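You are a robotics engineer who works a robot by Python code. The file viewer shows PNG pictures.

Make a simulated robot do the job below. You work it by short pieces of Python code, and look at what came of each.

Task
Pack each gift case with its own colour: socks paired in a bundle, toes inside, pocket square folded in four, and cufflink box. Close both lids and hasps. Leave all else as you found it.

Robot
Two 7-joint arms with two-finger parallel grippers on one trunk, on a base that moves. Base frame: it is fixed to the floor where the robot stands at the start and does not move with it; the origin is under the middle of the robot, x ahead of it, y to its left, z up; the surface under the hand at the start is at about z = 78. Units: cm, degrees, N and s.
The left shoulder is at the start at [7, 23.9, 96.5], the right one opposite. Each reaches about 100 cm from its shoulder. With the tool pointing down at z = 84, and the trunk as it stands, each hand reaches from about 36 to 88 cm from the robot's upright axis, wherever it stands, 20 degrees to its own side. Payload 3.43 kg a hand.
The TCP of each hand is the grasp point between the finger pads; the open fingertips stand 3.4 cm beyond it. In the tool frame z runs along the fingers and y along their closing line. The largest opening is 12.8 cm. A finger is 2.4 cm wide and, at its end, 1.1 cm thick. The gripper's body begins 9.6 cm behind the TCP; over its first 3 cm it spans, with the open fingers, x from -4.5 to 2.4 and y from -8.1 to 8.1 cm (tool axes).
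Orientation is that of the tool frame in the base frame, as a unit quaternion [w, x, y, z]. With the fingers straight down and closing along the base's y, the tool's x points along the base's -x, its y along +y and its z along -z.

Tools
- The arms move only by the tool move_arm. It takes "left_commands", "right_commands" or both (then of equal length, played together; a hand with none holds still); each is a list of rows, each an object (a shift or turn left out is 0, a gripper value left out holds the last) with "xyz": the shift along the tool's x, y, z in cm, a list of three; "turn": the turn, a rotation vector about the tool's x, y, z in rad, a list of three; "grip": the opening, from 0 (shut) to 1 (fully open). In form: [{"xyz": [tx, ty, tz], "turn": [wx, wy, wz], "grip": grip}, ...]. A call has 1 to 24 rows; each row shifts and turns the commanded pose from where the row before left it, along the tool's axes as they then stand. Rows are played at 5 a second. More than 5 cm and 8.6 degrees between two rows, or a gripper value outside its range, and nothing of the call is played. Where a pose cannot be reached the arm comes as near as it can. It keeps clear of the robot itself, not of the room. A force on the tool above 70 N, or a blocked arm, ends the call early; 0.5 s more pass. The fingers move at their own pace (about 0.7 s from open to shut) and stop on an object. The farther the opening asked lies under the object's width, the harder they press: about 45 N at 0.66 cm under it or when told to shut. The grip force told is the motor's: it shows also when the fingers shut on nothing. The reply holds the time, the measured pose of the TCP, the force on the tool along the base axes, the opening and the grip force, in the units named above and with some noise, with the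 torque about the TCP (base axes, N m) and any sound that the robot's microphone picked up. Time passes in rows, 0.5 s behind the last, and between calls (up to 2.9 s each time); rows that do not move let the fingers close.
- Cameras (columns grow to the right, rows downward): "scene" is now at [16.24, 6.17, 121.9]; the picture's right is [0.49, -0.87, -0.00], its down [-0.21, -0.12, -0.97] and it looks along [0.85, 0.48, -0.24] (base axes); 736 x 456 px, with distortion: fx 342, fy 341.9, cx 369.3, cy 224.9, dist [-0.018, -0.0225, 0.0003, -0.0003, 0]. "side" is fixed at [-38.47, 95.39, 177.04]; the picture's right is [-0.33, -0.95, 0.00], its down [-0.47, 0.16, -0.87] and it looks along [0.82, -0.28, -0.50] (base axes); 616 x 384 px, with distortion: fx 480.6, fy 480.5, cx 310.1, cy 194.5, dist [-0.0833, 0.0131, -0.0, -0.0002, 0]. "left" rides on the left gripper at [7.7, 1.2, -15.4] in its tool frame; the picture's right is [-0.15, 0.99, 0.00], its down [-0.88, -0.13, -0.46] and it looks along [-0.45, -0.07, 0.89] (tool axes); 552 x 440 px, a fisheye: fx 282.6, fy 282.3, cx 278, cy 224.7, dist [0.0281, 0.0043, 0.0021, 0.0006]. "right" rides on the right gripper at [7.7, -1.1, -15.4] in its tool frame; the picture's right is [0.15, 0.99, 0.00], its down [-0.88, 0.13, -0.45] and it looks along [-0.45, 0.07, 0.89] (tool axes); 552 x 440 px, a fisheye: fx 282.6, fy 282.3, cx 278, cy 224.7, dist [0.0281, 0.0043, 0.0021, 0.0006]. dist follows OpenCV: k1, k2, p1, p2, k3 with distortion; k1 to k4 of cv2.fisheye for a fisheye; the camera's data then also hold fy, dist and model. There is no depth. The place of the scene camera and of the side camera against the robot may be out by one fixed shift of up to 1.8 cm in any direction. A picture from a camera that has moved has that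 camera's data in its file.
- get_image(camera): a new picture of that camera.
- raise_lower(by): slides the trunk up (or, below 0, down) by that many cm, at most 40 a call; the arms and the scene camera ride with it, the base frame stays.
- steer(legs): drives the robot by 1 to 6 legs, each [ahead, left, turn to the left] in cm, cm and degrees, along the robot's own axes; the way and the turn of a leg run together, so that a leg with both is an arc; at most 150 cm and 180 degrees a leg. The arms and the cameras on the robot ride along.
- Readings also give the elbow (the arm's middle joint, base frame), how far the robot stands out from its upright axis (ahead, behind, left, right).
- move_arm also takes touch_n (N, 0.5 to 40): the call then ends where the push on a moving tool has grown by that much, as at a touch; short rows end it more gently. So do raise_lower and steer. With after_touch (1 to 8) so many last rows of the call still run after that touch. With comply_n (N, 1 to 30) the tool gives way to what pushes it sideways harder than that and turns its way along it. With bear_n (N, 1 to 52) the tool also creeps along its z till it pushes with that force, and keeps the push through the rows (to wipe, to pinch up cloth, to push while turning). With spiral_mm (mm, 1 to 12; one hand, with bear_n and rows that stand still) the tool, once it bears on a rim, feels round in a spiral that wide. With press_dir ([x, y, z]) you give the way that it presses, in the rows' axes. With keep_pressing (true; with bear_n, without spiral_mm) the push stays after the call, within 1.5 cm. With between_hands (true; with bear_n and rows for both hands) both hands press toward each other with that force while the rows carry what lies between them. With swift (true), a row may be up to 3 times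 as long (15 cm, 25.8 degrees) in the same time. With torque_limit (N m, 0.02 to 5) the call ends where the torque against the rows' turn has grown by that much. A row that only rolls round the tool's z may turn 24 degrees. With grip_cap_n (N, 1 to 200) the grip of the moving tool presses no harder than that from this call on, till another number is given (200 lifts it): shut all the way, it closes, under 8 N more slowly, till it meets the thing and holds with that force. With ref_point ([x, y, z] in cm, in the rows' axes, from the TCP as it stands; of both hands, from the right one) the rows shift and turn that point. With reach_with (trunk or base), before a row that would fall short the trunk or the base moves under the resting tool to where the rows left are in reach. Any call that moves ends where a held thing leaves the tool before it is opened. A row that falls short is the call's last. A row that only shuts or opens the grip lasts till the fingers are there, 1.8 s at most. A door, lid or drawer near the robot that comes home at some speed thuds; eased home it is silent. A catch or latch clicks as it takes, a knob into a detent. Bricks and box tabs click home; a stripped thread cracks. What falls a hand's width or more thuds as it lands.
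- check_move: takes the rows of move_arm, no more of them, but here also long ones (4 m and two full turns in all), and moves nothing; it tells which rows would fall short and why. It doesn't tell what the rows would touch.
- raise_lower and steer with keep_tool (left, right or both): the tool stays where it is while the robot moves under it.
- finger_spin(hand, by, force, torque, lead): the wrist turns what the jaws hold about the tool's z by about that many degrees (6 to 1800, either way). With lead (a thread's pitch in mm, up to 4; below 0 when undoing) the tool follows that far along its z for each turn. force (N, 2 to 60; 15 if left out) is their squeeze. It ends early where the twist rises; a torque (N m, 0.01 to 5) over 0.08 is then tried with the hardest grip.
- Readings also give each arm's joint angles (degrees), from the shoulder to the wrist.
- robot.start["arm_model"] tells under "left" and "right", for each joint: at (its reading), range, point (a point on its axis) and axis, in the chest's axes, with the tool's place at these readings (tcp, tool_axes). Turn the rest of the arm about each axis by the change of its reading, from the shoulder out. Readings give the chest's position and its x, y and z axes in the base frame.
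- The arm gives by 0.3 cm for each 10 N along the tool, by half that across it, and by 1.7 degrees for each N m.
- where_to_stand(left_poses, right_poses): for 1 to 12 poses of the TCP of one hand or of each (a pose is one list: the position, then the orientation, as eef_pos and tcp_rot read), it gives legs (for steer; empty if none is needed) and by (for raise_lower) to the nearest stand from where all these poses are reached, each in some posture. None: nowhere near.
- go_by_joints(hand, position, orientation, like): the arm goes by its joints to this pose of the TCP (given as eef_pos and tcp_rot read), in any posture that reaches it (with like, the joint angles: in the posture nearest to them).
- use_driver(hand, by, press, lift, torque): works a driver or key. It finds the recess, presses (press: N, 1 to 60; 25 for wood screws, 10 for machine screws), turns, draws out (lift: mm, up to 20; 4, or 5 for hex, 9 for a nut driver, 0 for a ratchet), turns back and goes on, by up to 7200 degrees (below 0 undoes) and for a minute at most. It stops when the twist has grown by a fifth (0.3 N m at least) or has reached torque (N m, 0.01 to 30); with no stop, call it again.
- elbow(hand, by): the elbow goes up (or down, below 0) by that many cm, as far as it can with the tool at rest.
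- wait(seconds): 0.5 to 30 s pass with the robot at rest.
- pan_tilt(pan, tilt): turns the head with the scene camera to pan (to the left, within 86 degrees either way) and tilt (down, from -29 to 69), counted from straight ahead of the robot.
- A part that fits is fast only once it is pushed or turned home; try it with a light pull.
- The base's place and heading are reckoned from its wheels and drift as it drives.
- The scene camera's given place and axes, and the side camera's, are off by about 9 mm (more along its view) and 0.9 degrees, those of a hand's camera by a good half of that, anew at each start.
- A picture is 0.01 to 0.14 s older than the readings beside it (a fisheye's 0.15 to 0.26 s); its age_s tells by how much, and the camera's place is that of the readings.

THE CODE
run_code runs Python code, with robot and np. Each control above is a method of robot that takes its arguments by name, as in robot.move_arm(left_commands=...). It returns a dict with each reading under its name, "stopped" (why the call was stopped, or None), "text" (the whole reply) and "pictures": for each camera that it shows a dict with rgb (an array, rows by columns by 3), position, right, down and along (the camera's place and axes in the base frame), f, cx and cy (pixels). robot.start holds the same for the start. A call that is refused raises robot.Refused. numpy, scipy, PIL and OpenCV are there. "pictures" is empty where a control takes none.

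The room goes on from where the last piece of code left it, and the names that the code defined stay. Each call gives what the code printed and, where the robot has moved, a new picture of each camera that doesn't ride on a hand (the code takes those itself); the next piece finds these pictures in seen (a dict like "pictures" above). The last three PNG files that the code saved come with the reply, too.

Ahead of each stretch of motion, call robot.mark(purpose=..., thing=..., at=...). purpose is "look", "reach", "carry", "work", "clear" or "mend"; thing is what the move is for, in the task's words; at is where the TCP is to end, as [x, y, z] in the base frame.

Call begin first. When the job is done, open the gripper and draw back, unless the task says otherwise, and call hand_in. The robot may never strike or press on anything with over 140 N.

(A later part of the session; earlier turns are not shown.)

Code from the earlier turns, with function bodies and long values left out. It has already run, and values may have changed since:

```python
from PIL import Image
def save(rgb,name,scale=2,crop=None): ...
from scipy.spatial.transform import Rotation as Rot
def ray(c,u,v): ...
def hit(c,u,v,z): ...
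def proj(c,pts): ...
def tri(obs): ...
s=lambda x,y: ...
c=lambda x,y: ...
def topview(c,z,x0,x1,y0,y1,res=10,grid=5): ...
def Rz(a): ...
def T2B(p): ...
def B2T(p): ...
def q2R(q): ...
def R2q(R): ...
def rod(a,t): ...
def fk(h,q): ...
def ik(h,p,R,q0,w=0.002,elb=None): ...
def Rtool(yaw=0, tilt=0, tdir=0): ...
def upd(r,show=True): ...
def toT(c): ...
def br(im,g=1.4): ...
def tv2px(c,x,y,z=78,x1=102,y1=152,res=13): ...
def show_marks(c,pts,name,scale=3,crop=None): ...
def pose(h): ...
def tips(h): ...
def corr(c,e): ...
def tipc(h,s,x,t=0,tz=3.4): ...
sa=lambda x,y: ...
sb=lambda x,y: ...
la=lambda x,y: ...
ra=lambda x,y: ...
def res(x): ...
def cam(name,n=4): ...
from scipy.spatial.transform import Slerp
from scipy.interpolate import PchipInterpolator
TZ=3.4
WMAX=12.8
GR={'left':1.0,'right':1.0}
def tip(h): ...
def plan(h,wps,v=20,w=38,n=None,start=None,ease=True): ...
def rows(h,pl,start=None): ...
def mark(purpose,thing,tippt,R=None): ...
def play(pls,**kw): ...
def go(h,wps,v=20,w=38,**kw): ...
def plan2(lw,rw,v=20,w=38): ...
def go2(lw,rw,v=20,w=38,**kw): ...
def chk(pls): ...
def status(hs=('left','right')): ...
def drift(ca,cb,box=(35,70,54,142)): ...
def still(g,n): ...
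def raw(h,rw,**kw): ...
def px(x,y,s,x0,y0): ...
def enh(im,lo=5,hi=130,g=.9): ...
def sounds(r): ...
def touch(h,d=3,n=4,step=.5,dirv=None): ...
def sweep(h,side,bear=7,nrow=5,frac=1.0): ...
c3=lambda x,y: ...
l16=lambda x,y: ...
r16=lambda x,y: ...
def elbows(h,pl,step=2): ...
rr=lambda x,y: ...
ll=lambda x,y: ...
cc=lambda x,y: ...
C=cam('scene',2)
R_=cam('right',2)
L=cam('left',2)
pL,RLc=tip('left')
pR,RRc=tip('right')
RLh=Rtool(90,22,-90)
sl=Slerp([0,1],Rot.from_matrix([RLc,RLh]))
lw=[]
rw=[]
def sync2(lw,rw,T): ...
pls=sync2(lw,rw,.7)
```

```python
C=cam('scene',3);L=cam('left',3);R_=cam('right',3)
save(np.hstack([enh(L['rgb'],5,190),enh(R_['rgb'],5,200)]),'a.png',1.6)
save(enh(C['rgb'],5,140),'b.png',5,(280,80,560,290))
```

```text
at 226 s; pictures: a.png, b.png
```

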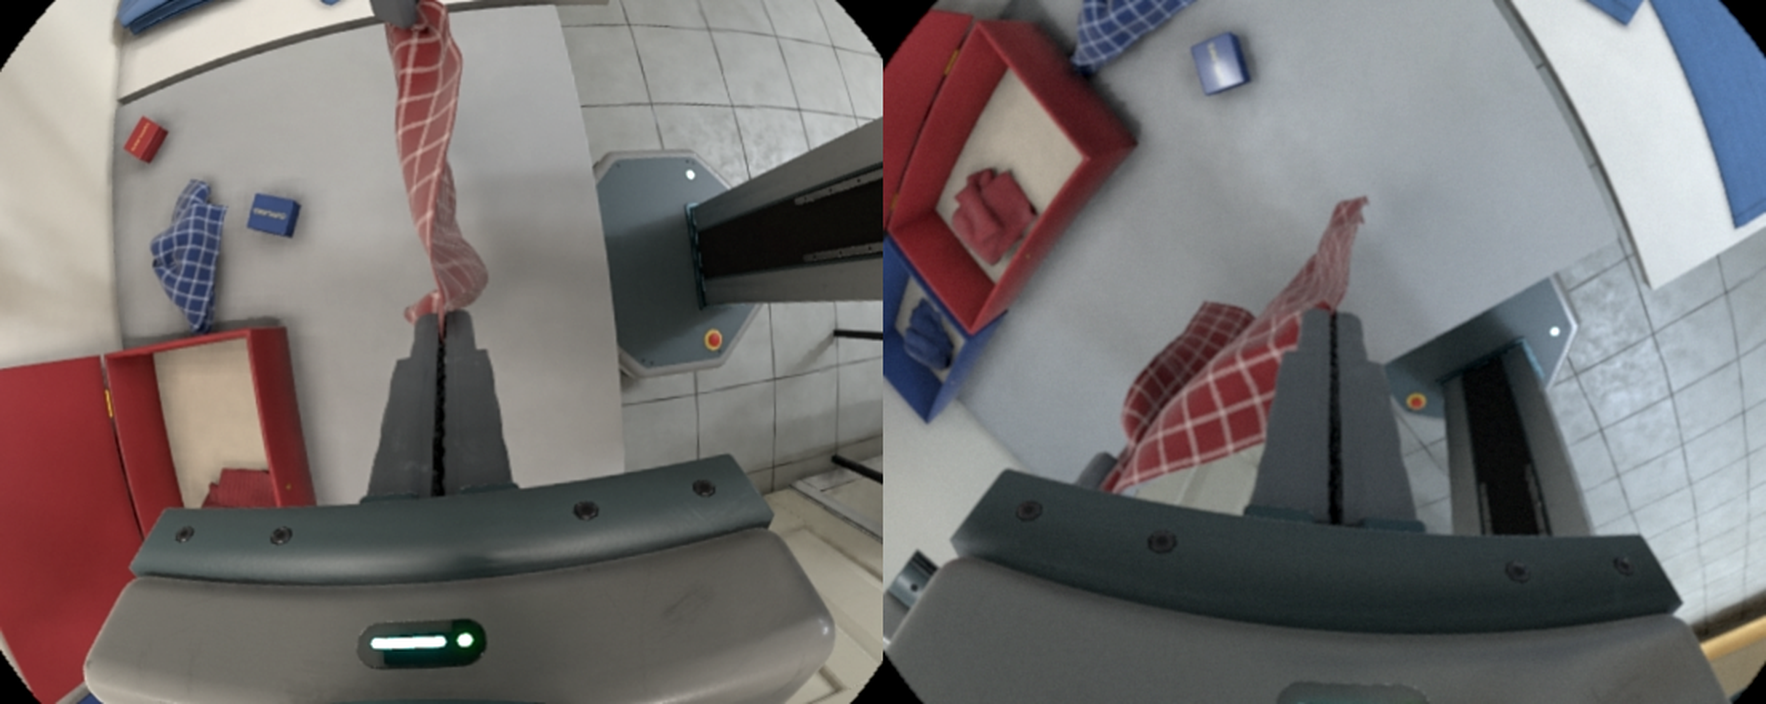

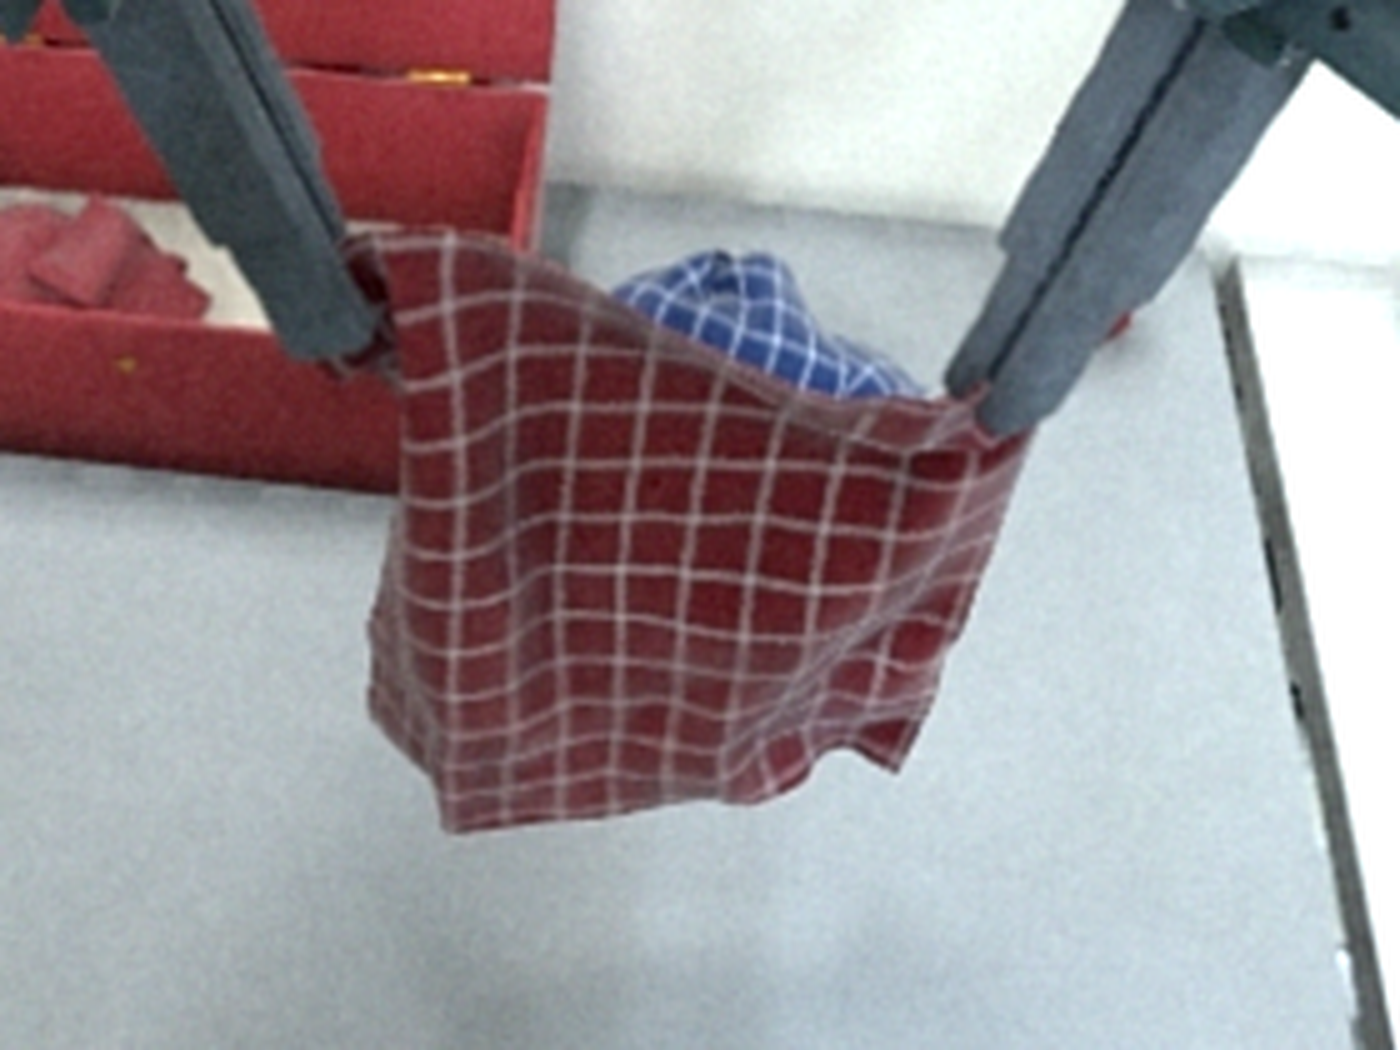

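```python
RLh=Rtool(90,2,90);RRh=Rtool(130,26,90)
pls=sync2([((47,78,101.5),RLh)],[((47,58.5,101.5),RRh)],1.6)
r=chk(pls)
if 'every row' in r['text']:
    play(pls);status()
```

```text
CHECK every row is in reach
left tip [ 47.04  78.08 101.52] z [-0.    0.04 -1.  ] y [-1.  0.  0.] w 0.17 g 45.7 F [ 0.7   3.28 -2.1 ] elb [ 45.7  110.87 126.1 ] q [ 98  30 -85 124 -80  96   4]
right tip [ 46.96  58.57 101.5 ] z [-0.    0.44 -0.9 ] y [-0.77 -0.58 -0.28] w 0.17 g 44.5 F [ 0.62 -2.01  2.3 ] elb [ 36.52  16.16 136.3 ] q [ 122   44 -120  130  -69   46  124]
base [ 0.81 68.11] -14.3 chest z 120.54 t 229.5 out [54.0, 30.0, 50.0, 60.0]
at 230 s; pictures: scene, side
```

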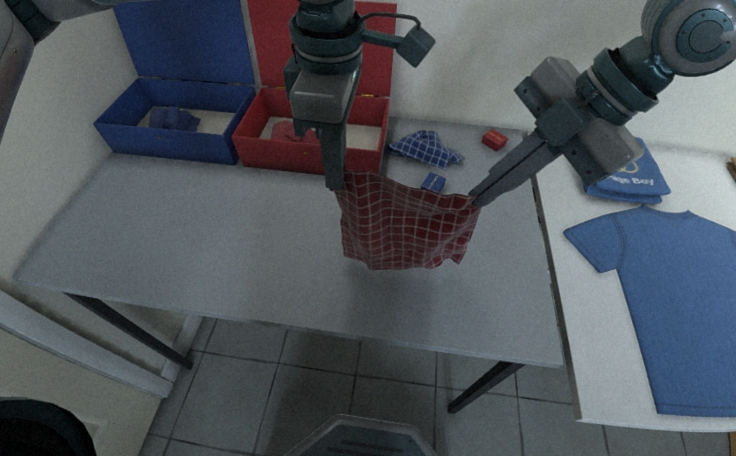

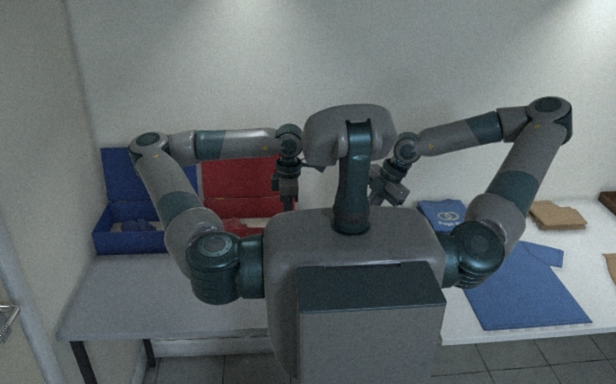

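```python
C=cam('scene',3);L=cam('left',3);R_=cam('right',3)
save(np.hstack([enh(L['rgb'],5,190),enh(R_['rgb'],5,200)]),'a.png',1.6)
save(enh(C['rgb'],5,140),'b.png',5,(280,110,560,320))
```

```text
at 230 s; pictures: a.png, b.png
```

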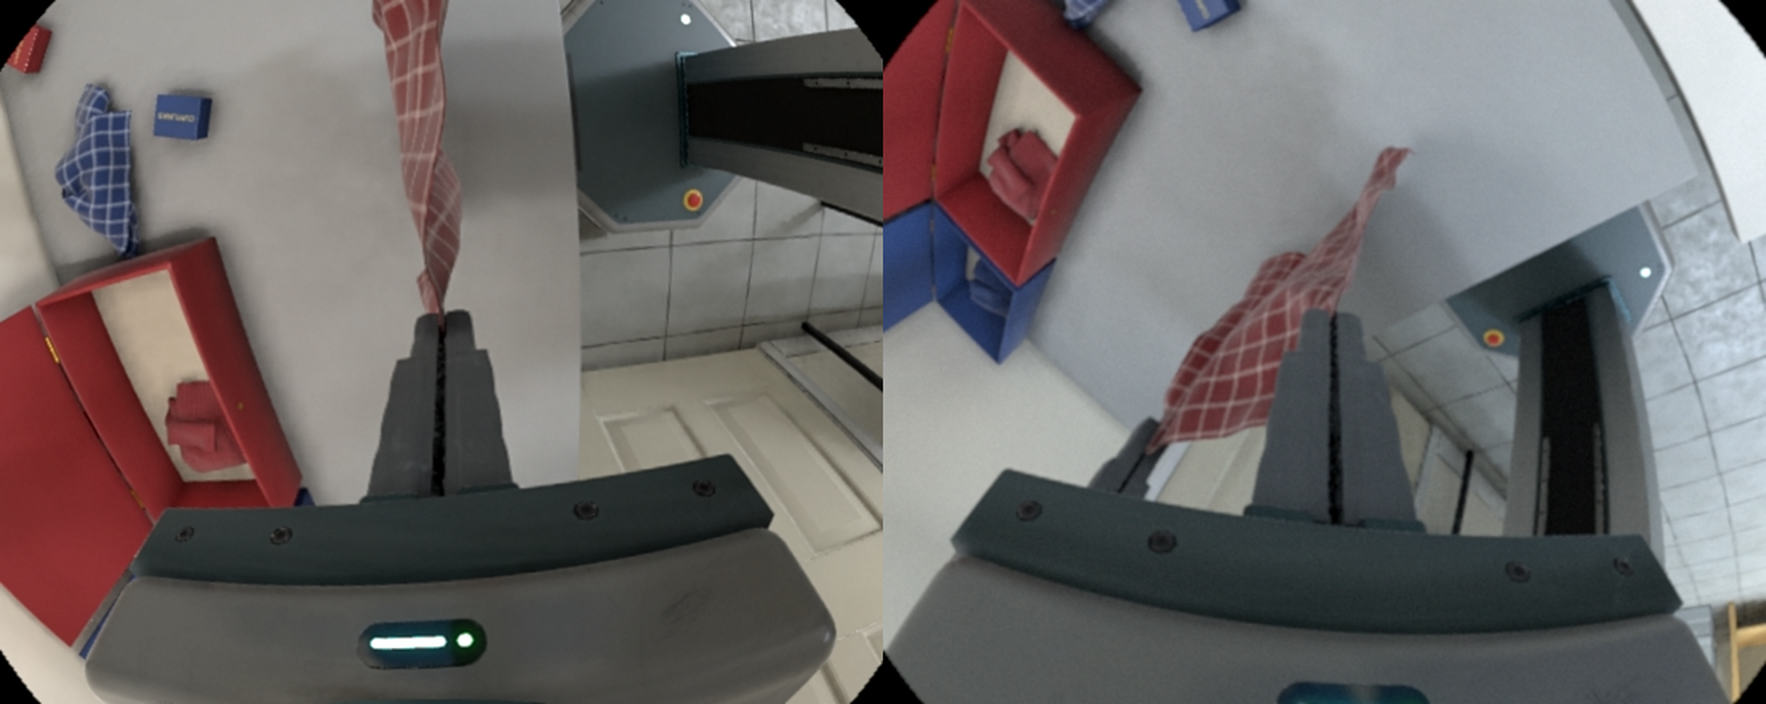

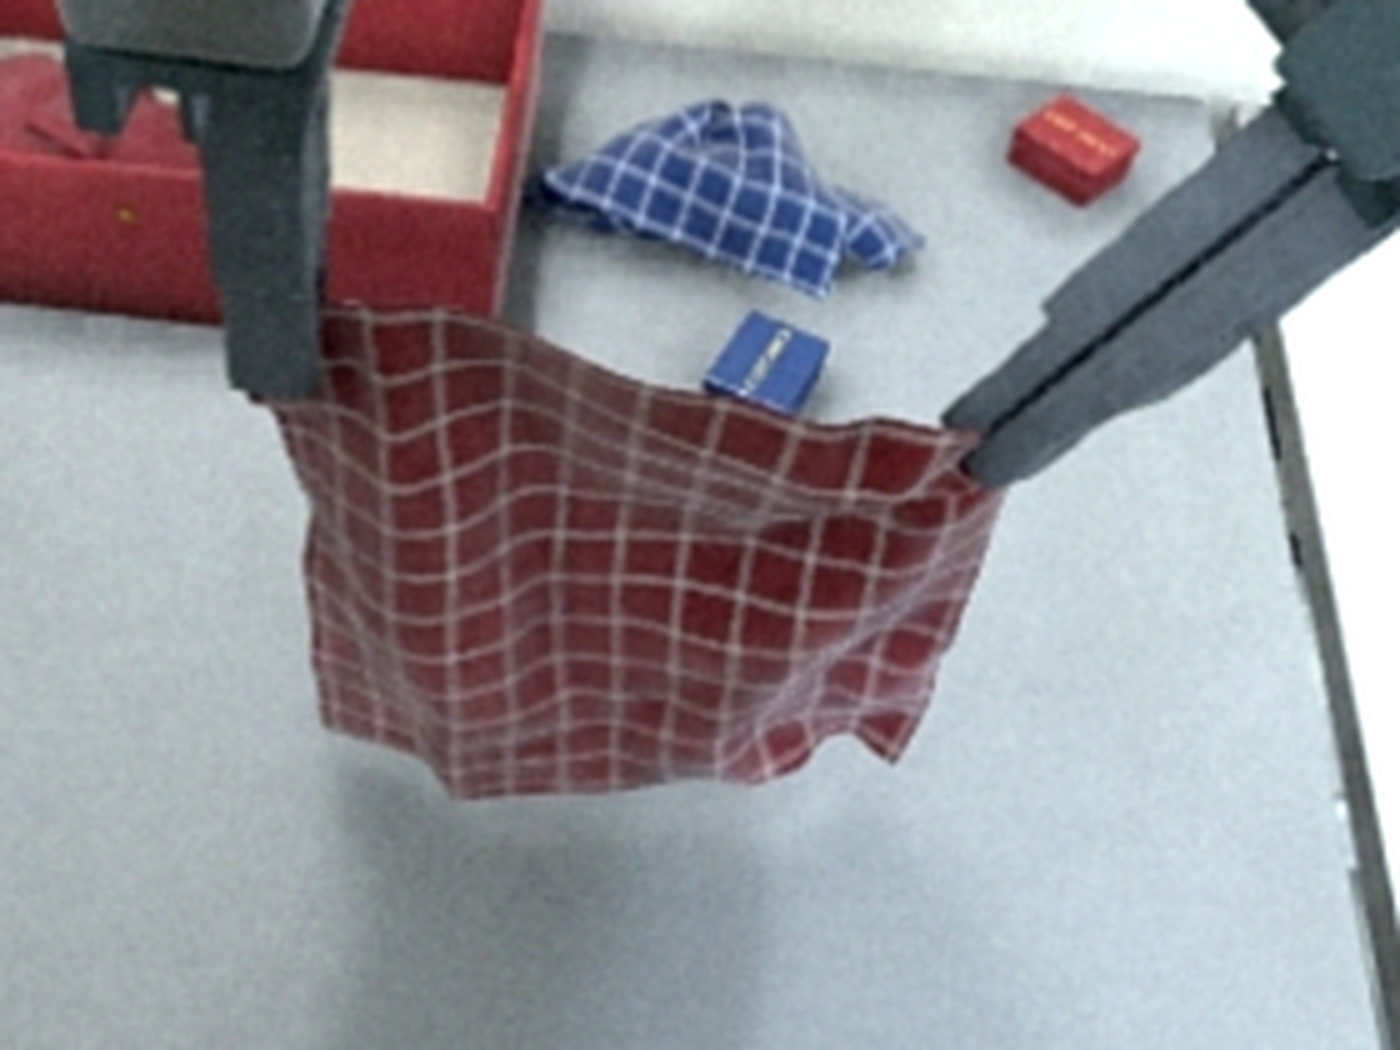

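```python
cc=lambda x,y:(C,*px(x,y,5,280,110));rr=lambda x,y:(R_,*px(x-883.2,y,1.6,0,0))
print('BR',*tri([cc(895,765),rr(1413,150)]))
for q in[(1303,255),(1288,252),(1262,262)]: print('BL',*tri([cc(325,727),rr(*q)]))
for z in(79,80,81,82): print(z,hit(*cc(325,727),z),hit(*cc(455,798),z),hit(*cc(750,785),z),hit(*cc(895,765),z))
save(enh(R_['rgb'],5,200),'a.png',5,(130,70,370,310))
```

```text
BR [48.56 56.84 82.38] [0.14010317048558252, 0.1401031704855711]
BL [47.46 76.55 78.53] [2.15154956837749, 2.1515495683774866]
BL [48.3  77.25 78.1 ] [1.3835257632890714, 1.3835257632890525]
BL [48.66 78.07 79.58] [0.044908227783961675, 0.04490822778396438]
79 [48.95 78.13 79.  ] [46.59 72.66 79.  ] [48.82 61.52 79.  ] [50.55 55.96 79.  ]
80 [48.36 77.98 80.  ] [46.04 72.6  80.  ] [48.24 61.66 80.  ] [49.93 56.19 80.  ]
81 [47.77 77.82 81.  ] [45.49 72.54 81.  ] [47.65 61.79 81.  ] [49.31 56.42 81.  ]
82 [47.18 77.66 82.  ] [44.94 72.48 82.  ] [47.06 61.92 82.  ] [48.69 56.65 82.  ]
at 230 s; pictures: a.png
```

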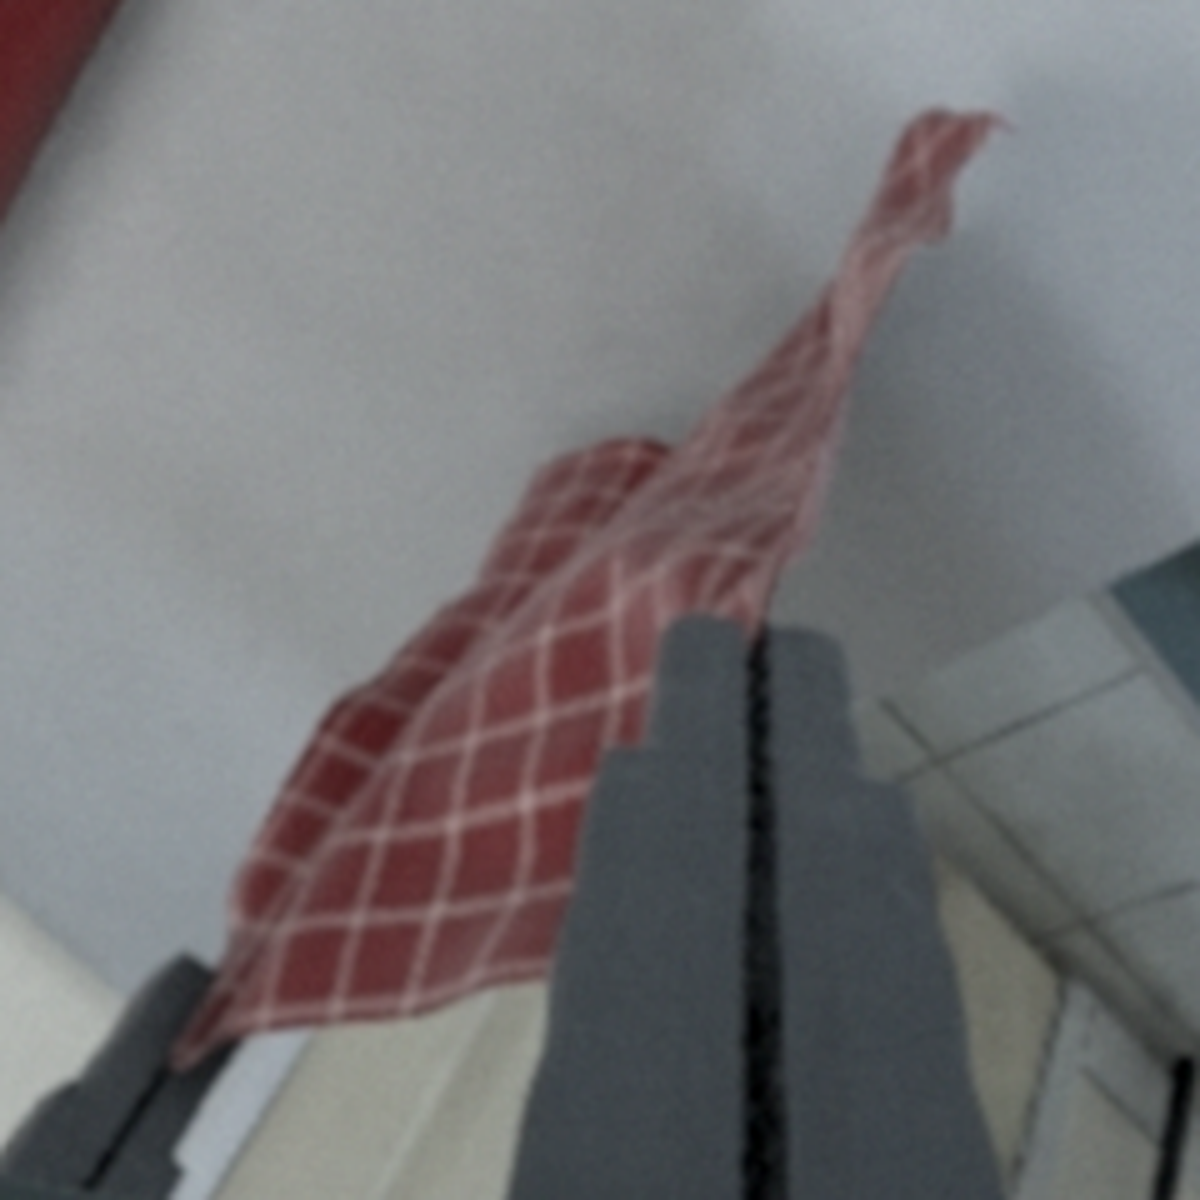

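```python
def two(u,z,dv=0,rl=None,rr_=None,dz=2.7,vl=78.05,vr=58.55): return ((u,vl+dv,z),rl if rl is not None else RLh),((u,vr-dv,z-dz),rr_ if rr_ is not None else RRh)
w=[two(47.5,100.3),two(50,99.3),two(53.5,98.2),two(57.5,95),two(60.5,90)]
pls=sync2([a for a,b in w],[b for a,b in w],[.6,.5,.6,.7,.8])
r=chk(pls)
if 'every row' in r['text']:
    mark('work','red pocket square',(60.5,78,90),RLh)
    play(pls);status()
    C=cam('scene',3);L=cam('left',3);R_=cam('right',3)
    save(np.hstack([enh(L['rgb'],5,190),enh(R_['rgb'],5,200)]),'a.png',1.6)
    save(enh(C['rgb'],5,140),'b.png',6,(300,130,520,310))
    Image.fromarray(enh(topview(C,78.2,40,70,50,86,35,2),5,140)).save('c.png')
```

```text
CHECK every row is in reach
left tip [60.49 78.05 89.98] z [-0.    0.04 -1.  ] y [-1.  0.  0.] w 0.17 g 44.4 F [ 0.46  3.01 -2.1 ] elb [ 47.15 108.46 118.9 ] q [ 88  27 -92 100 -94  89 -17]
right tip [60.49 58.54 87.24] z [ 0.    0.44 -0.9 ] y [-0.76 -0.58 -0.28] w 0.17 g 45.2 F [-0.21 -1.19  2.8 ] elb [ 43.56  20.87 126.3 ] q [ 102   36 -122  104  -69   41  103]
base [ 0.81 68.11] -14.3 chest z 120.58 t 233.7 out [68.0, 30.0, 47.0, 56.0]
at 234 s; pictures: scene, side, a.png, b.png, c.png
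```

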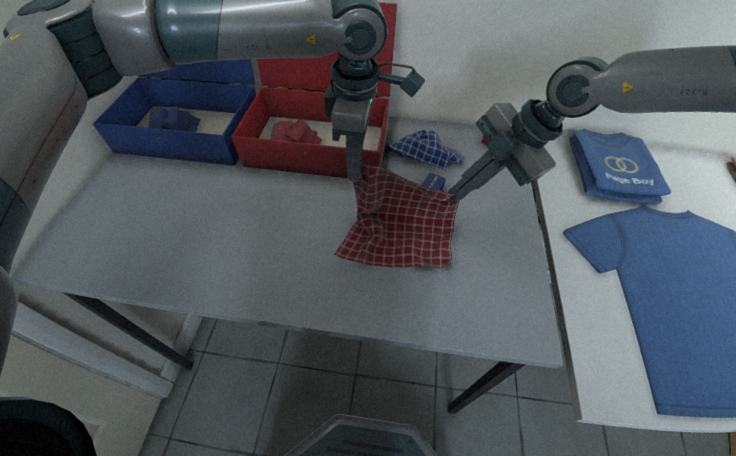

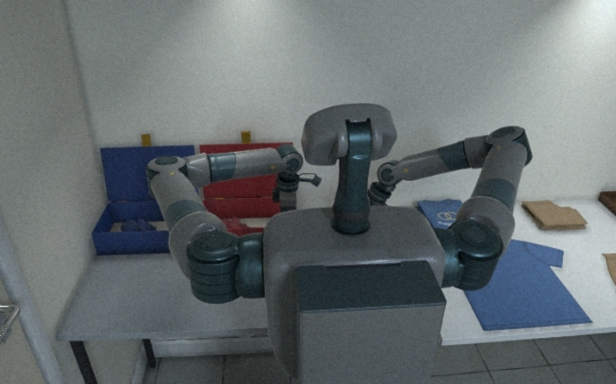

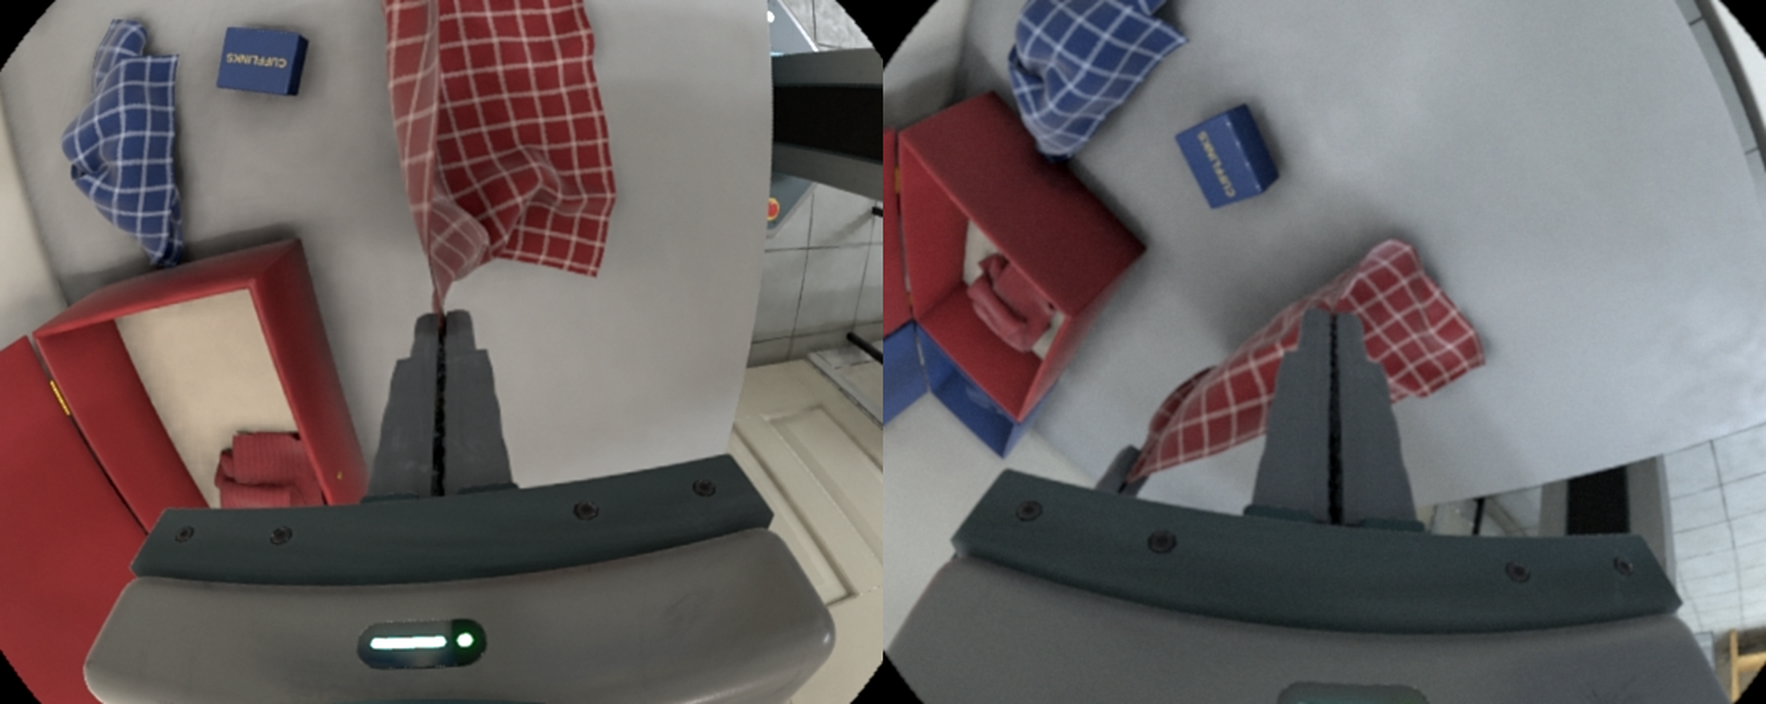

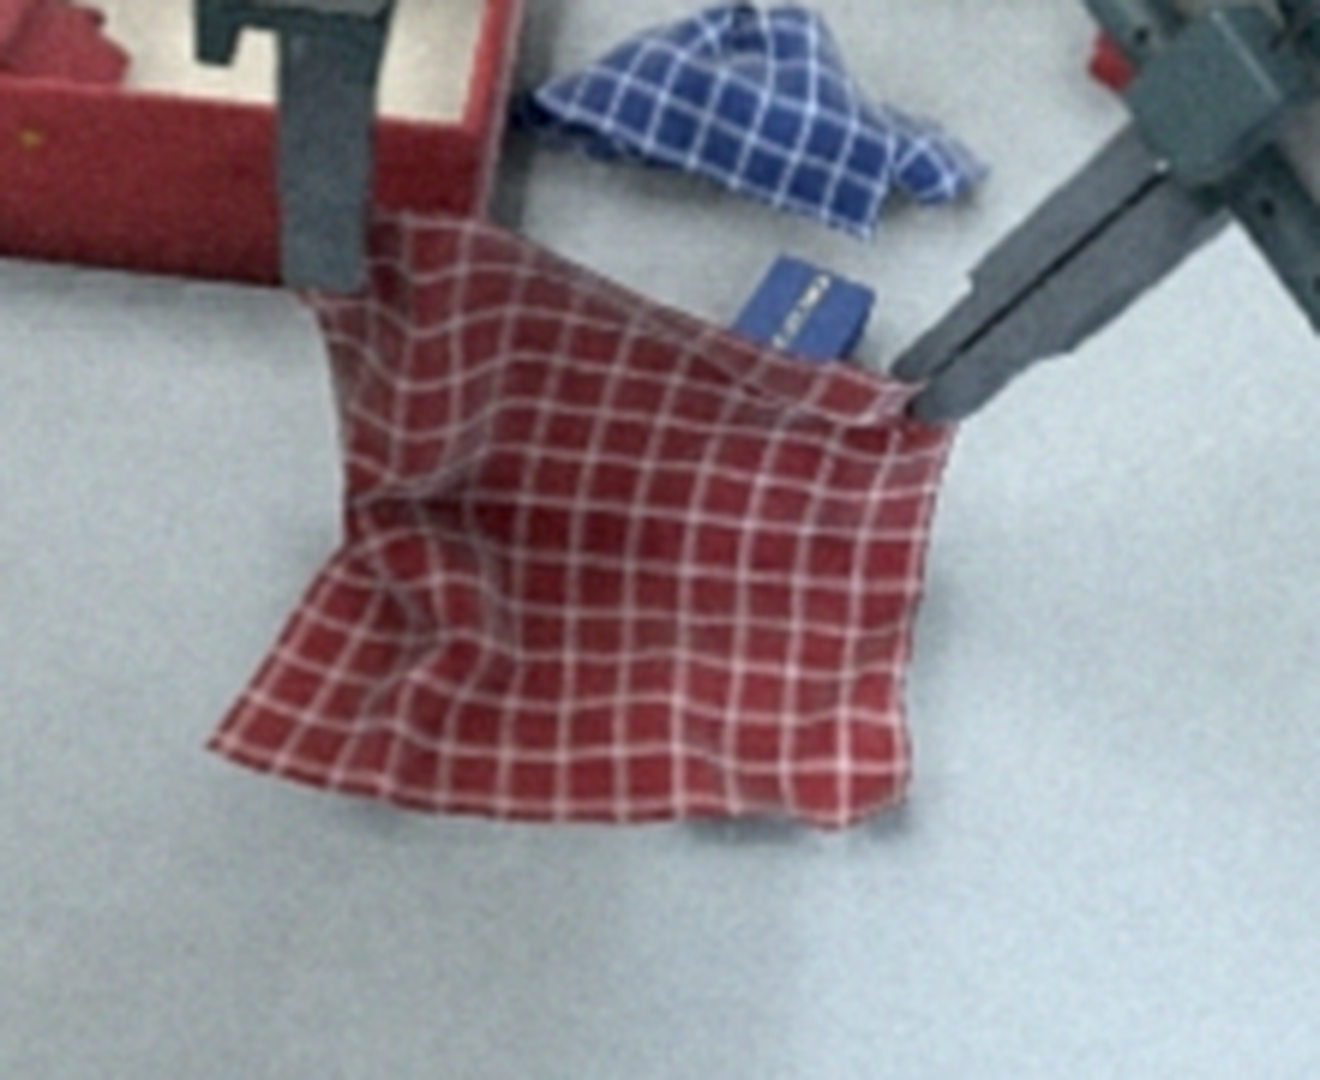

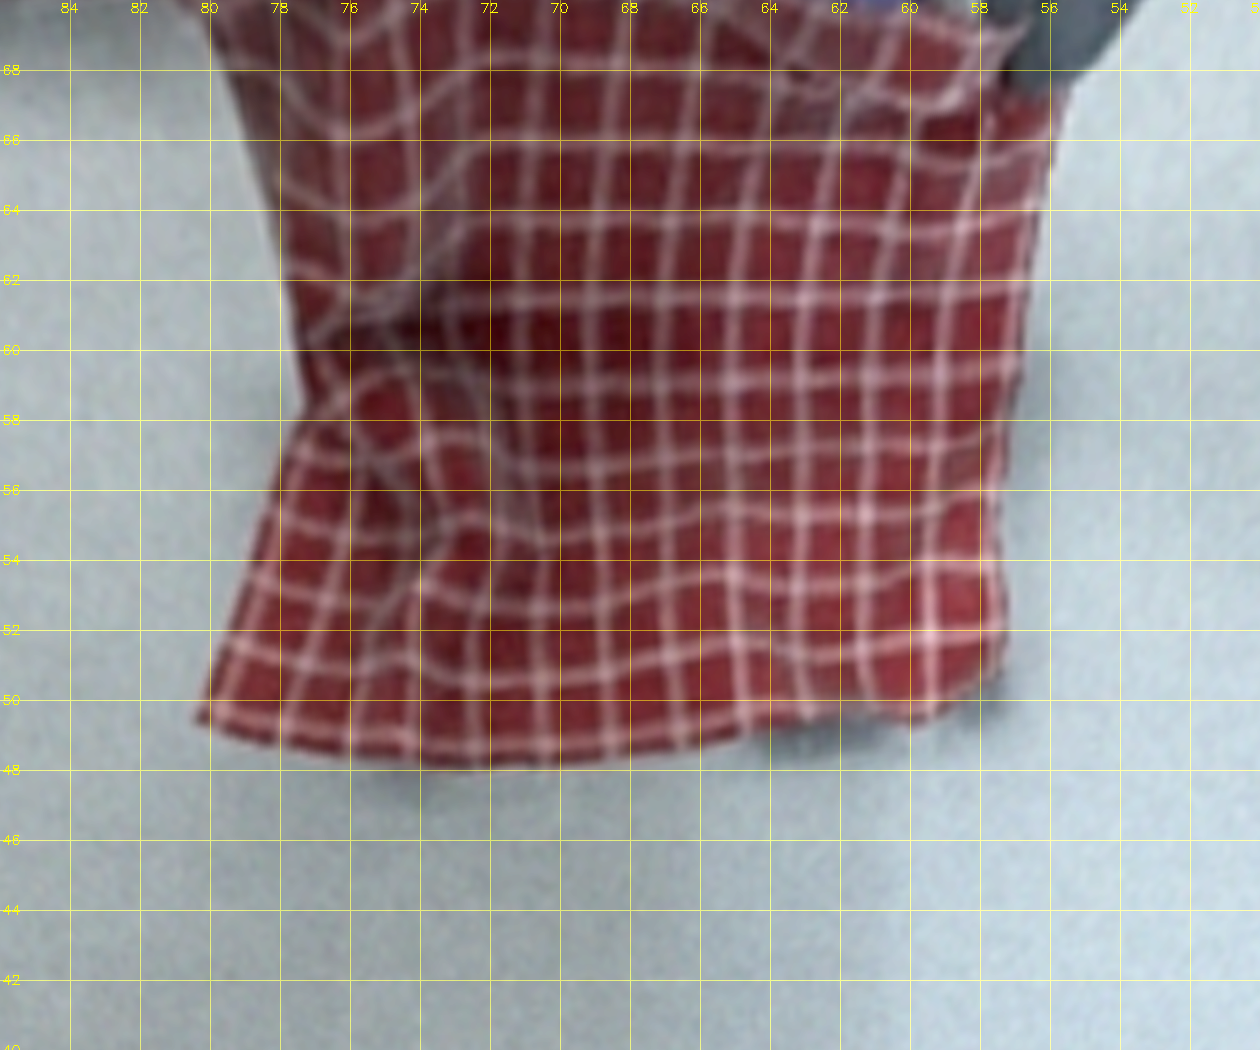

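```python
Rl0=Rtool(90,13,90)
def Rl(t): return rod(np.array([0,-1.,0]),np.radians(t))@Rl0
lw=[((62.5,78.4,89.6),Rl0),((57.8,78.4,88.2),Rl(15)),((54.3,78.4,84.5),Rl(30)),((53,78.4,82),Rl(38))]
rw=[((62.5,58.6,86.9),Rtool(132,26,85)),((59,58.7,85.8),Rtool(134,29,68)),((56.5,58.8,83.3),Rtool(135,34,54)),((55.5,58.9,81.5),Rtool(135,38,47))]
pls=sync2(lw,rw,[.8,.7,.7,.5])
print(elbows('left',pls['left'],5));print(elbows('right',pls['right'],5));r=chk(pls)
if 'every row' in r['text']:
    mark('work','red pocket square',(52.5,78.4,80),Rl(42))
    play(pls);status()
    C=cam('scene',3);L=cam('left',3);R_=cam('right',3)
    save(np.hstack([enh(L['rgb'],5,190),enh(R_['rgb'],5,200)]),'a.png',1.6)
    save(enh(C['rgb'],5,140),'b.png',6,(300,130,520,310))
    Image.fromarray(enh(topview(L,78.2,42,70,50,86,35,2),5,190)).save('c.png')
```

```text
[[  48.  107.  119.    0.   87.   26.  -92.   98.  -94.   90.  -18.]
 [  49.  104.  120.    0.   89.   21.  -97.  101. -100.   94.  -10.]
 [  48.  105.  115.    0.   82.   22. -103.  125. -128.  101.   17.]
 [  48.  103.  110.    0.   77.   20. -111.  130. -144.  108.   27.]]
[[  44.   21.  126.    0.  101.   36. -121.  102.  -69.   42.  102.]
 [  44.   21.  126.    0.  102.   36. -124.  106.  -78.   36.  107.]
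 [  41.   16.  118.    0.   88.   45. -112.  123. -124.   42.  137.]
 [  39.   15.  113.    0.   78.   47. -108.  128. -145.   48.  147.]]
CHECK every row is in reach
left tip [52.95 78.31 82.06] z [ 0.6   0.23 -0.77] y [-0.79 -0.   -0.61] w 0.17 g 44.9 F [ 1.79  3.46 -2.5 ] elb [ 49.1  101.32 115.  ] q [  84   16 -118  130 -139  103   35]
right tip [55.51 58.83 81.58] z [ 0.42  0.45 -0.79] y [-0.56 -0.55 -0.62] w 0.17 g 44.8 F [ 1.3  -1.83  3.2 ] elb [ 38.95  15.13 114.  ] q [  80   46 -110  128 -146   47  149]
base [ 0.81 68.11] -14.3 chest z 120.57 t 237.2 out [57.0, 30.0, 41.0, 61.0]
at 237 s; pictures: scene, side, a.png, b.png, c.png
```

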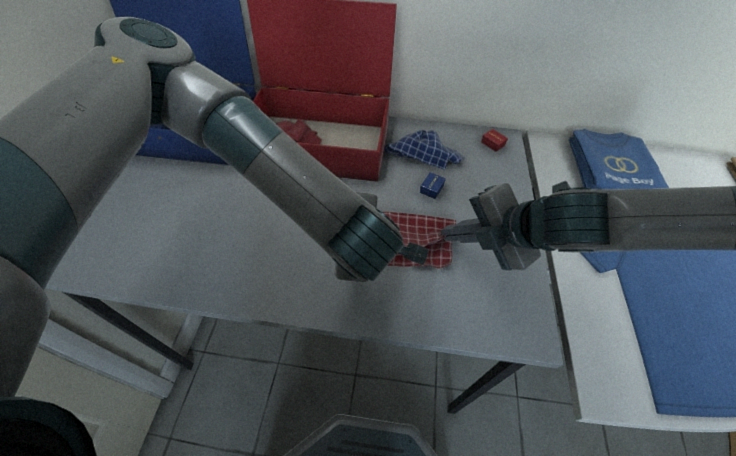

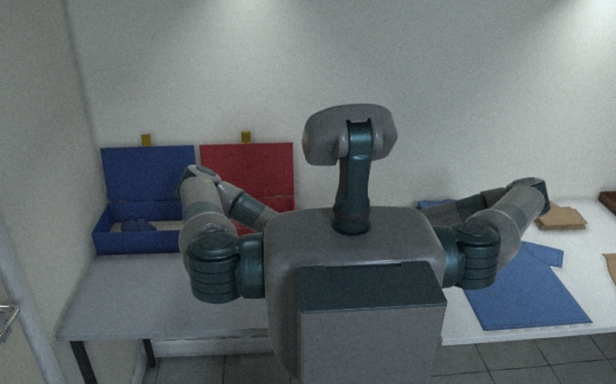

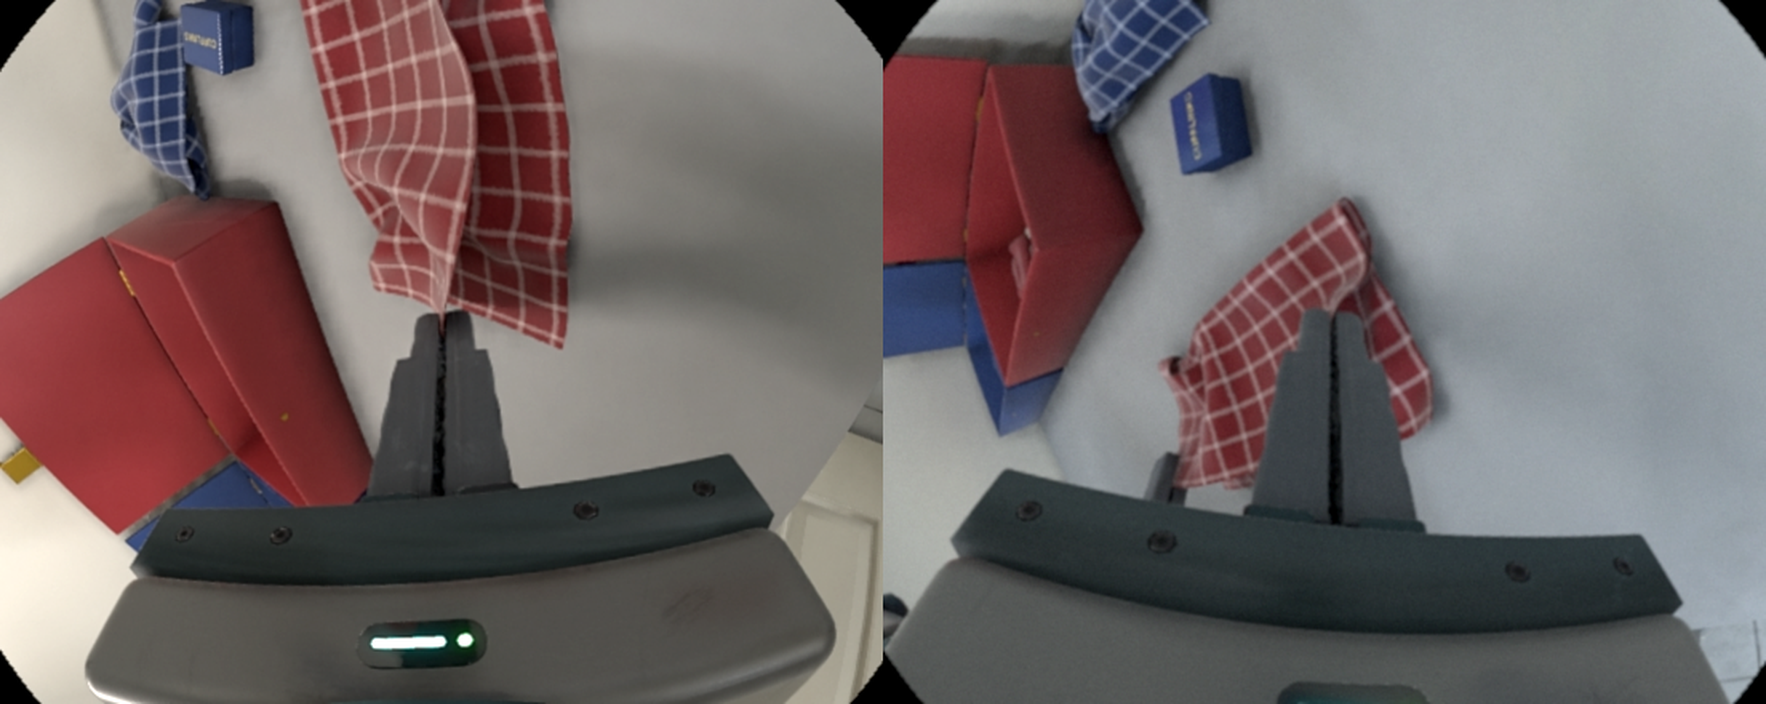

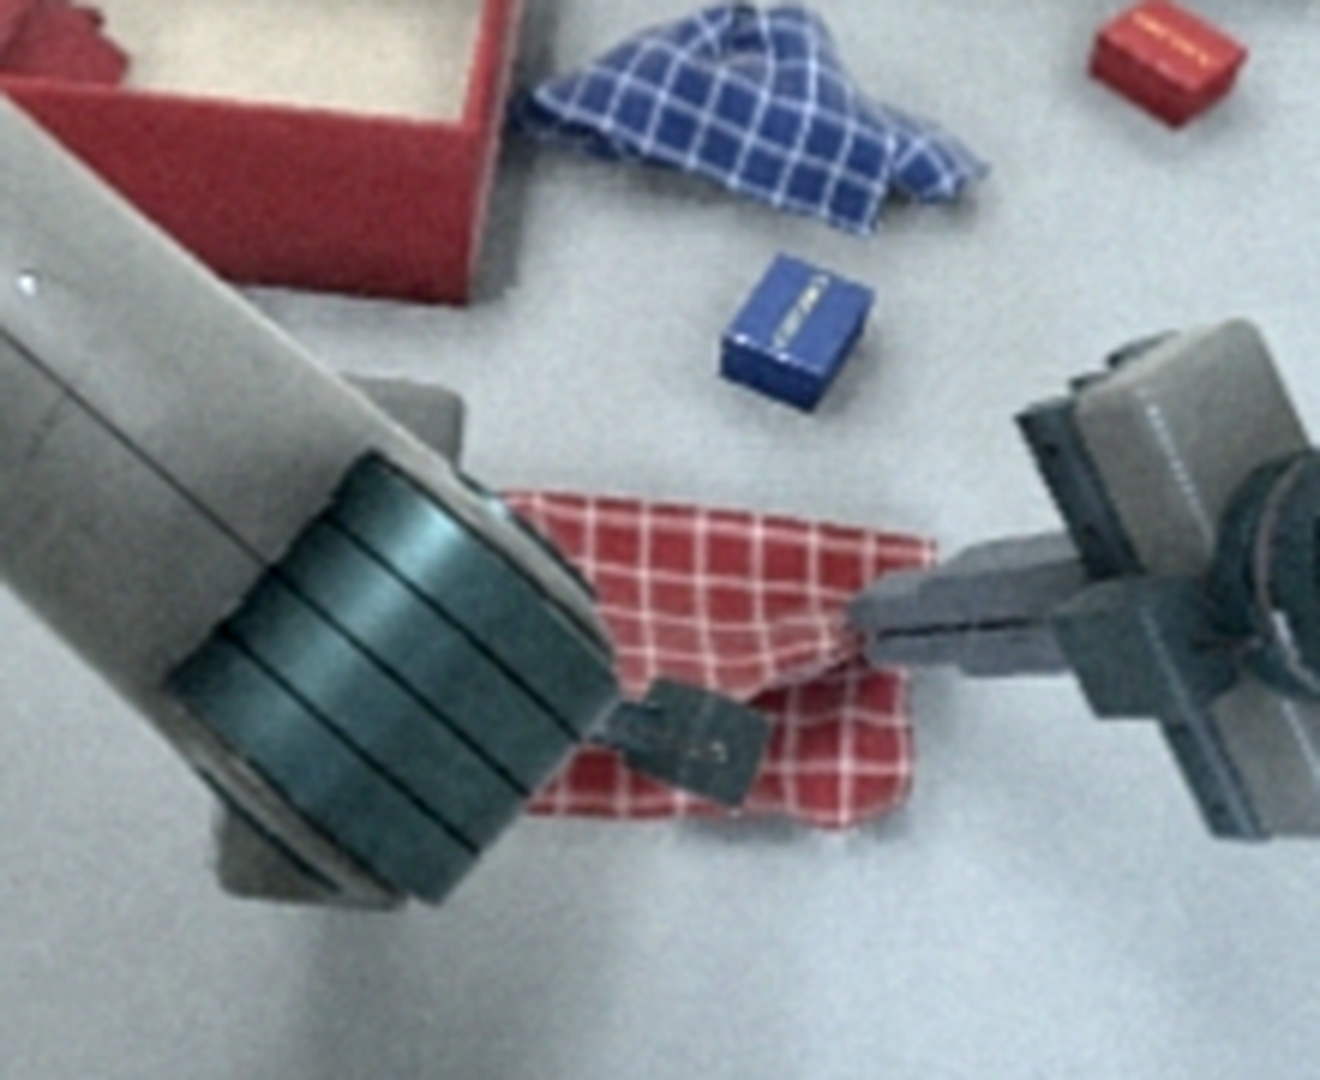

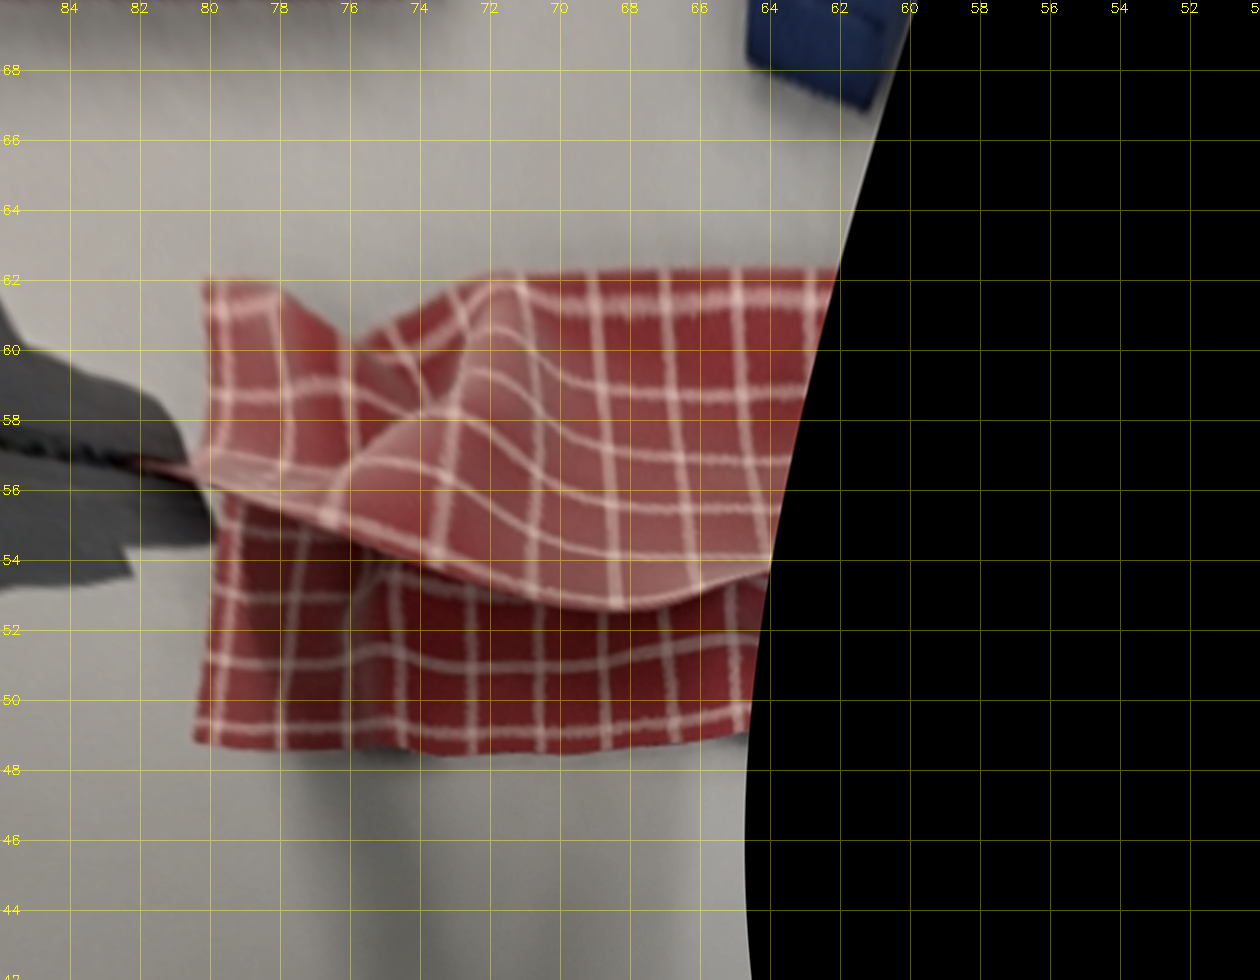

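```python
pls=sync2([((51.2,78.5,80.6),Rl(40)),((50.3,78.6,79.5),Rl(42))],[((53.8,58.9,80.5),Rtool(135,39,47)),((52.9,58.9,79.6),Rtool(135,40,47))],[.5,.4])
r=chk(pls)
if 'every row' in r['text']:
    play(pls);status()
    C=cam('scene',3);L=cam('left',3);R_=cam('right',3)
    save(np.hstack([enh(L['rgb'],5,190),enh(R_['rgb'],5,200)]),'a.png',1.6)
    save(enh(C['rgb'],5,140),'b.png',6,(300,130,520,310))
    Image.fromarray(np.hstack([enh(topview(L,78.4,44,66,64,86,35,2),5,190),enh(topview(R_,78.4,44,66,50,72,35,2),5,190)])).save('c.png')
```

```text
CHECK every row is in reach
left tip [50.36 78.59 79.44] z [ 0.66  0.22 -0.72] y [-0.74  0.   -0.67] w 0.17 g 44.9 F [ 2.13  3.75 -1.7 ] elb [ 49.31  98.48 112.8 ] q [  82   12 -126  132 -146  107   44]
right tip [52.87 58.87 79.55] z [ 0.44  0.47 -0.77] y [-0.55 -0.54 -0.64] w 0.17 g 44.9 F [ 1.28 -2.56  3.6 ] elb [ 35.4  13.7 107.8] q [  66   49  -99  131 -151   51  144]
base [ 0.81 68.11] -14.3 chest z 120.56 t 239.0 out [58.0, 30.0, 39.0, 62.0]
at 239 s; pictures: scene, side, a.png, b.png, c.png
```

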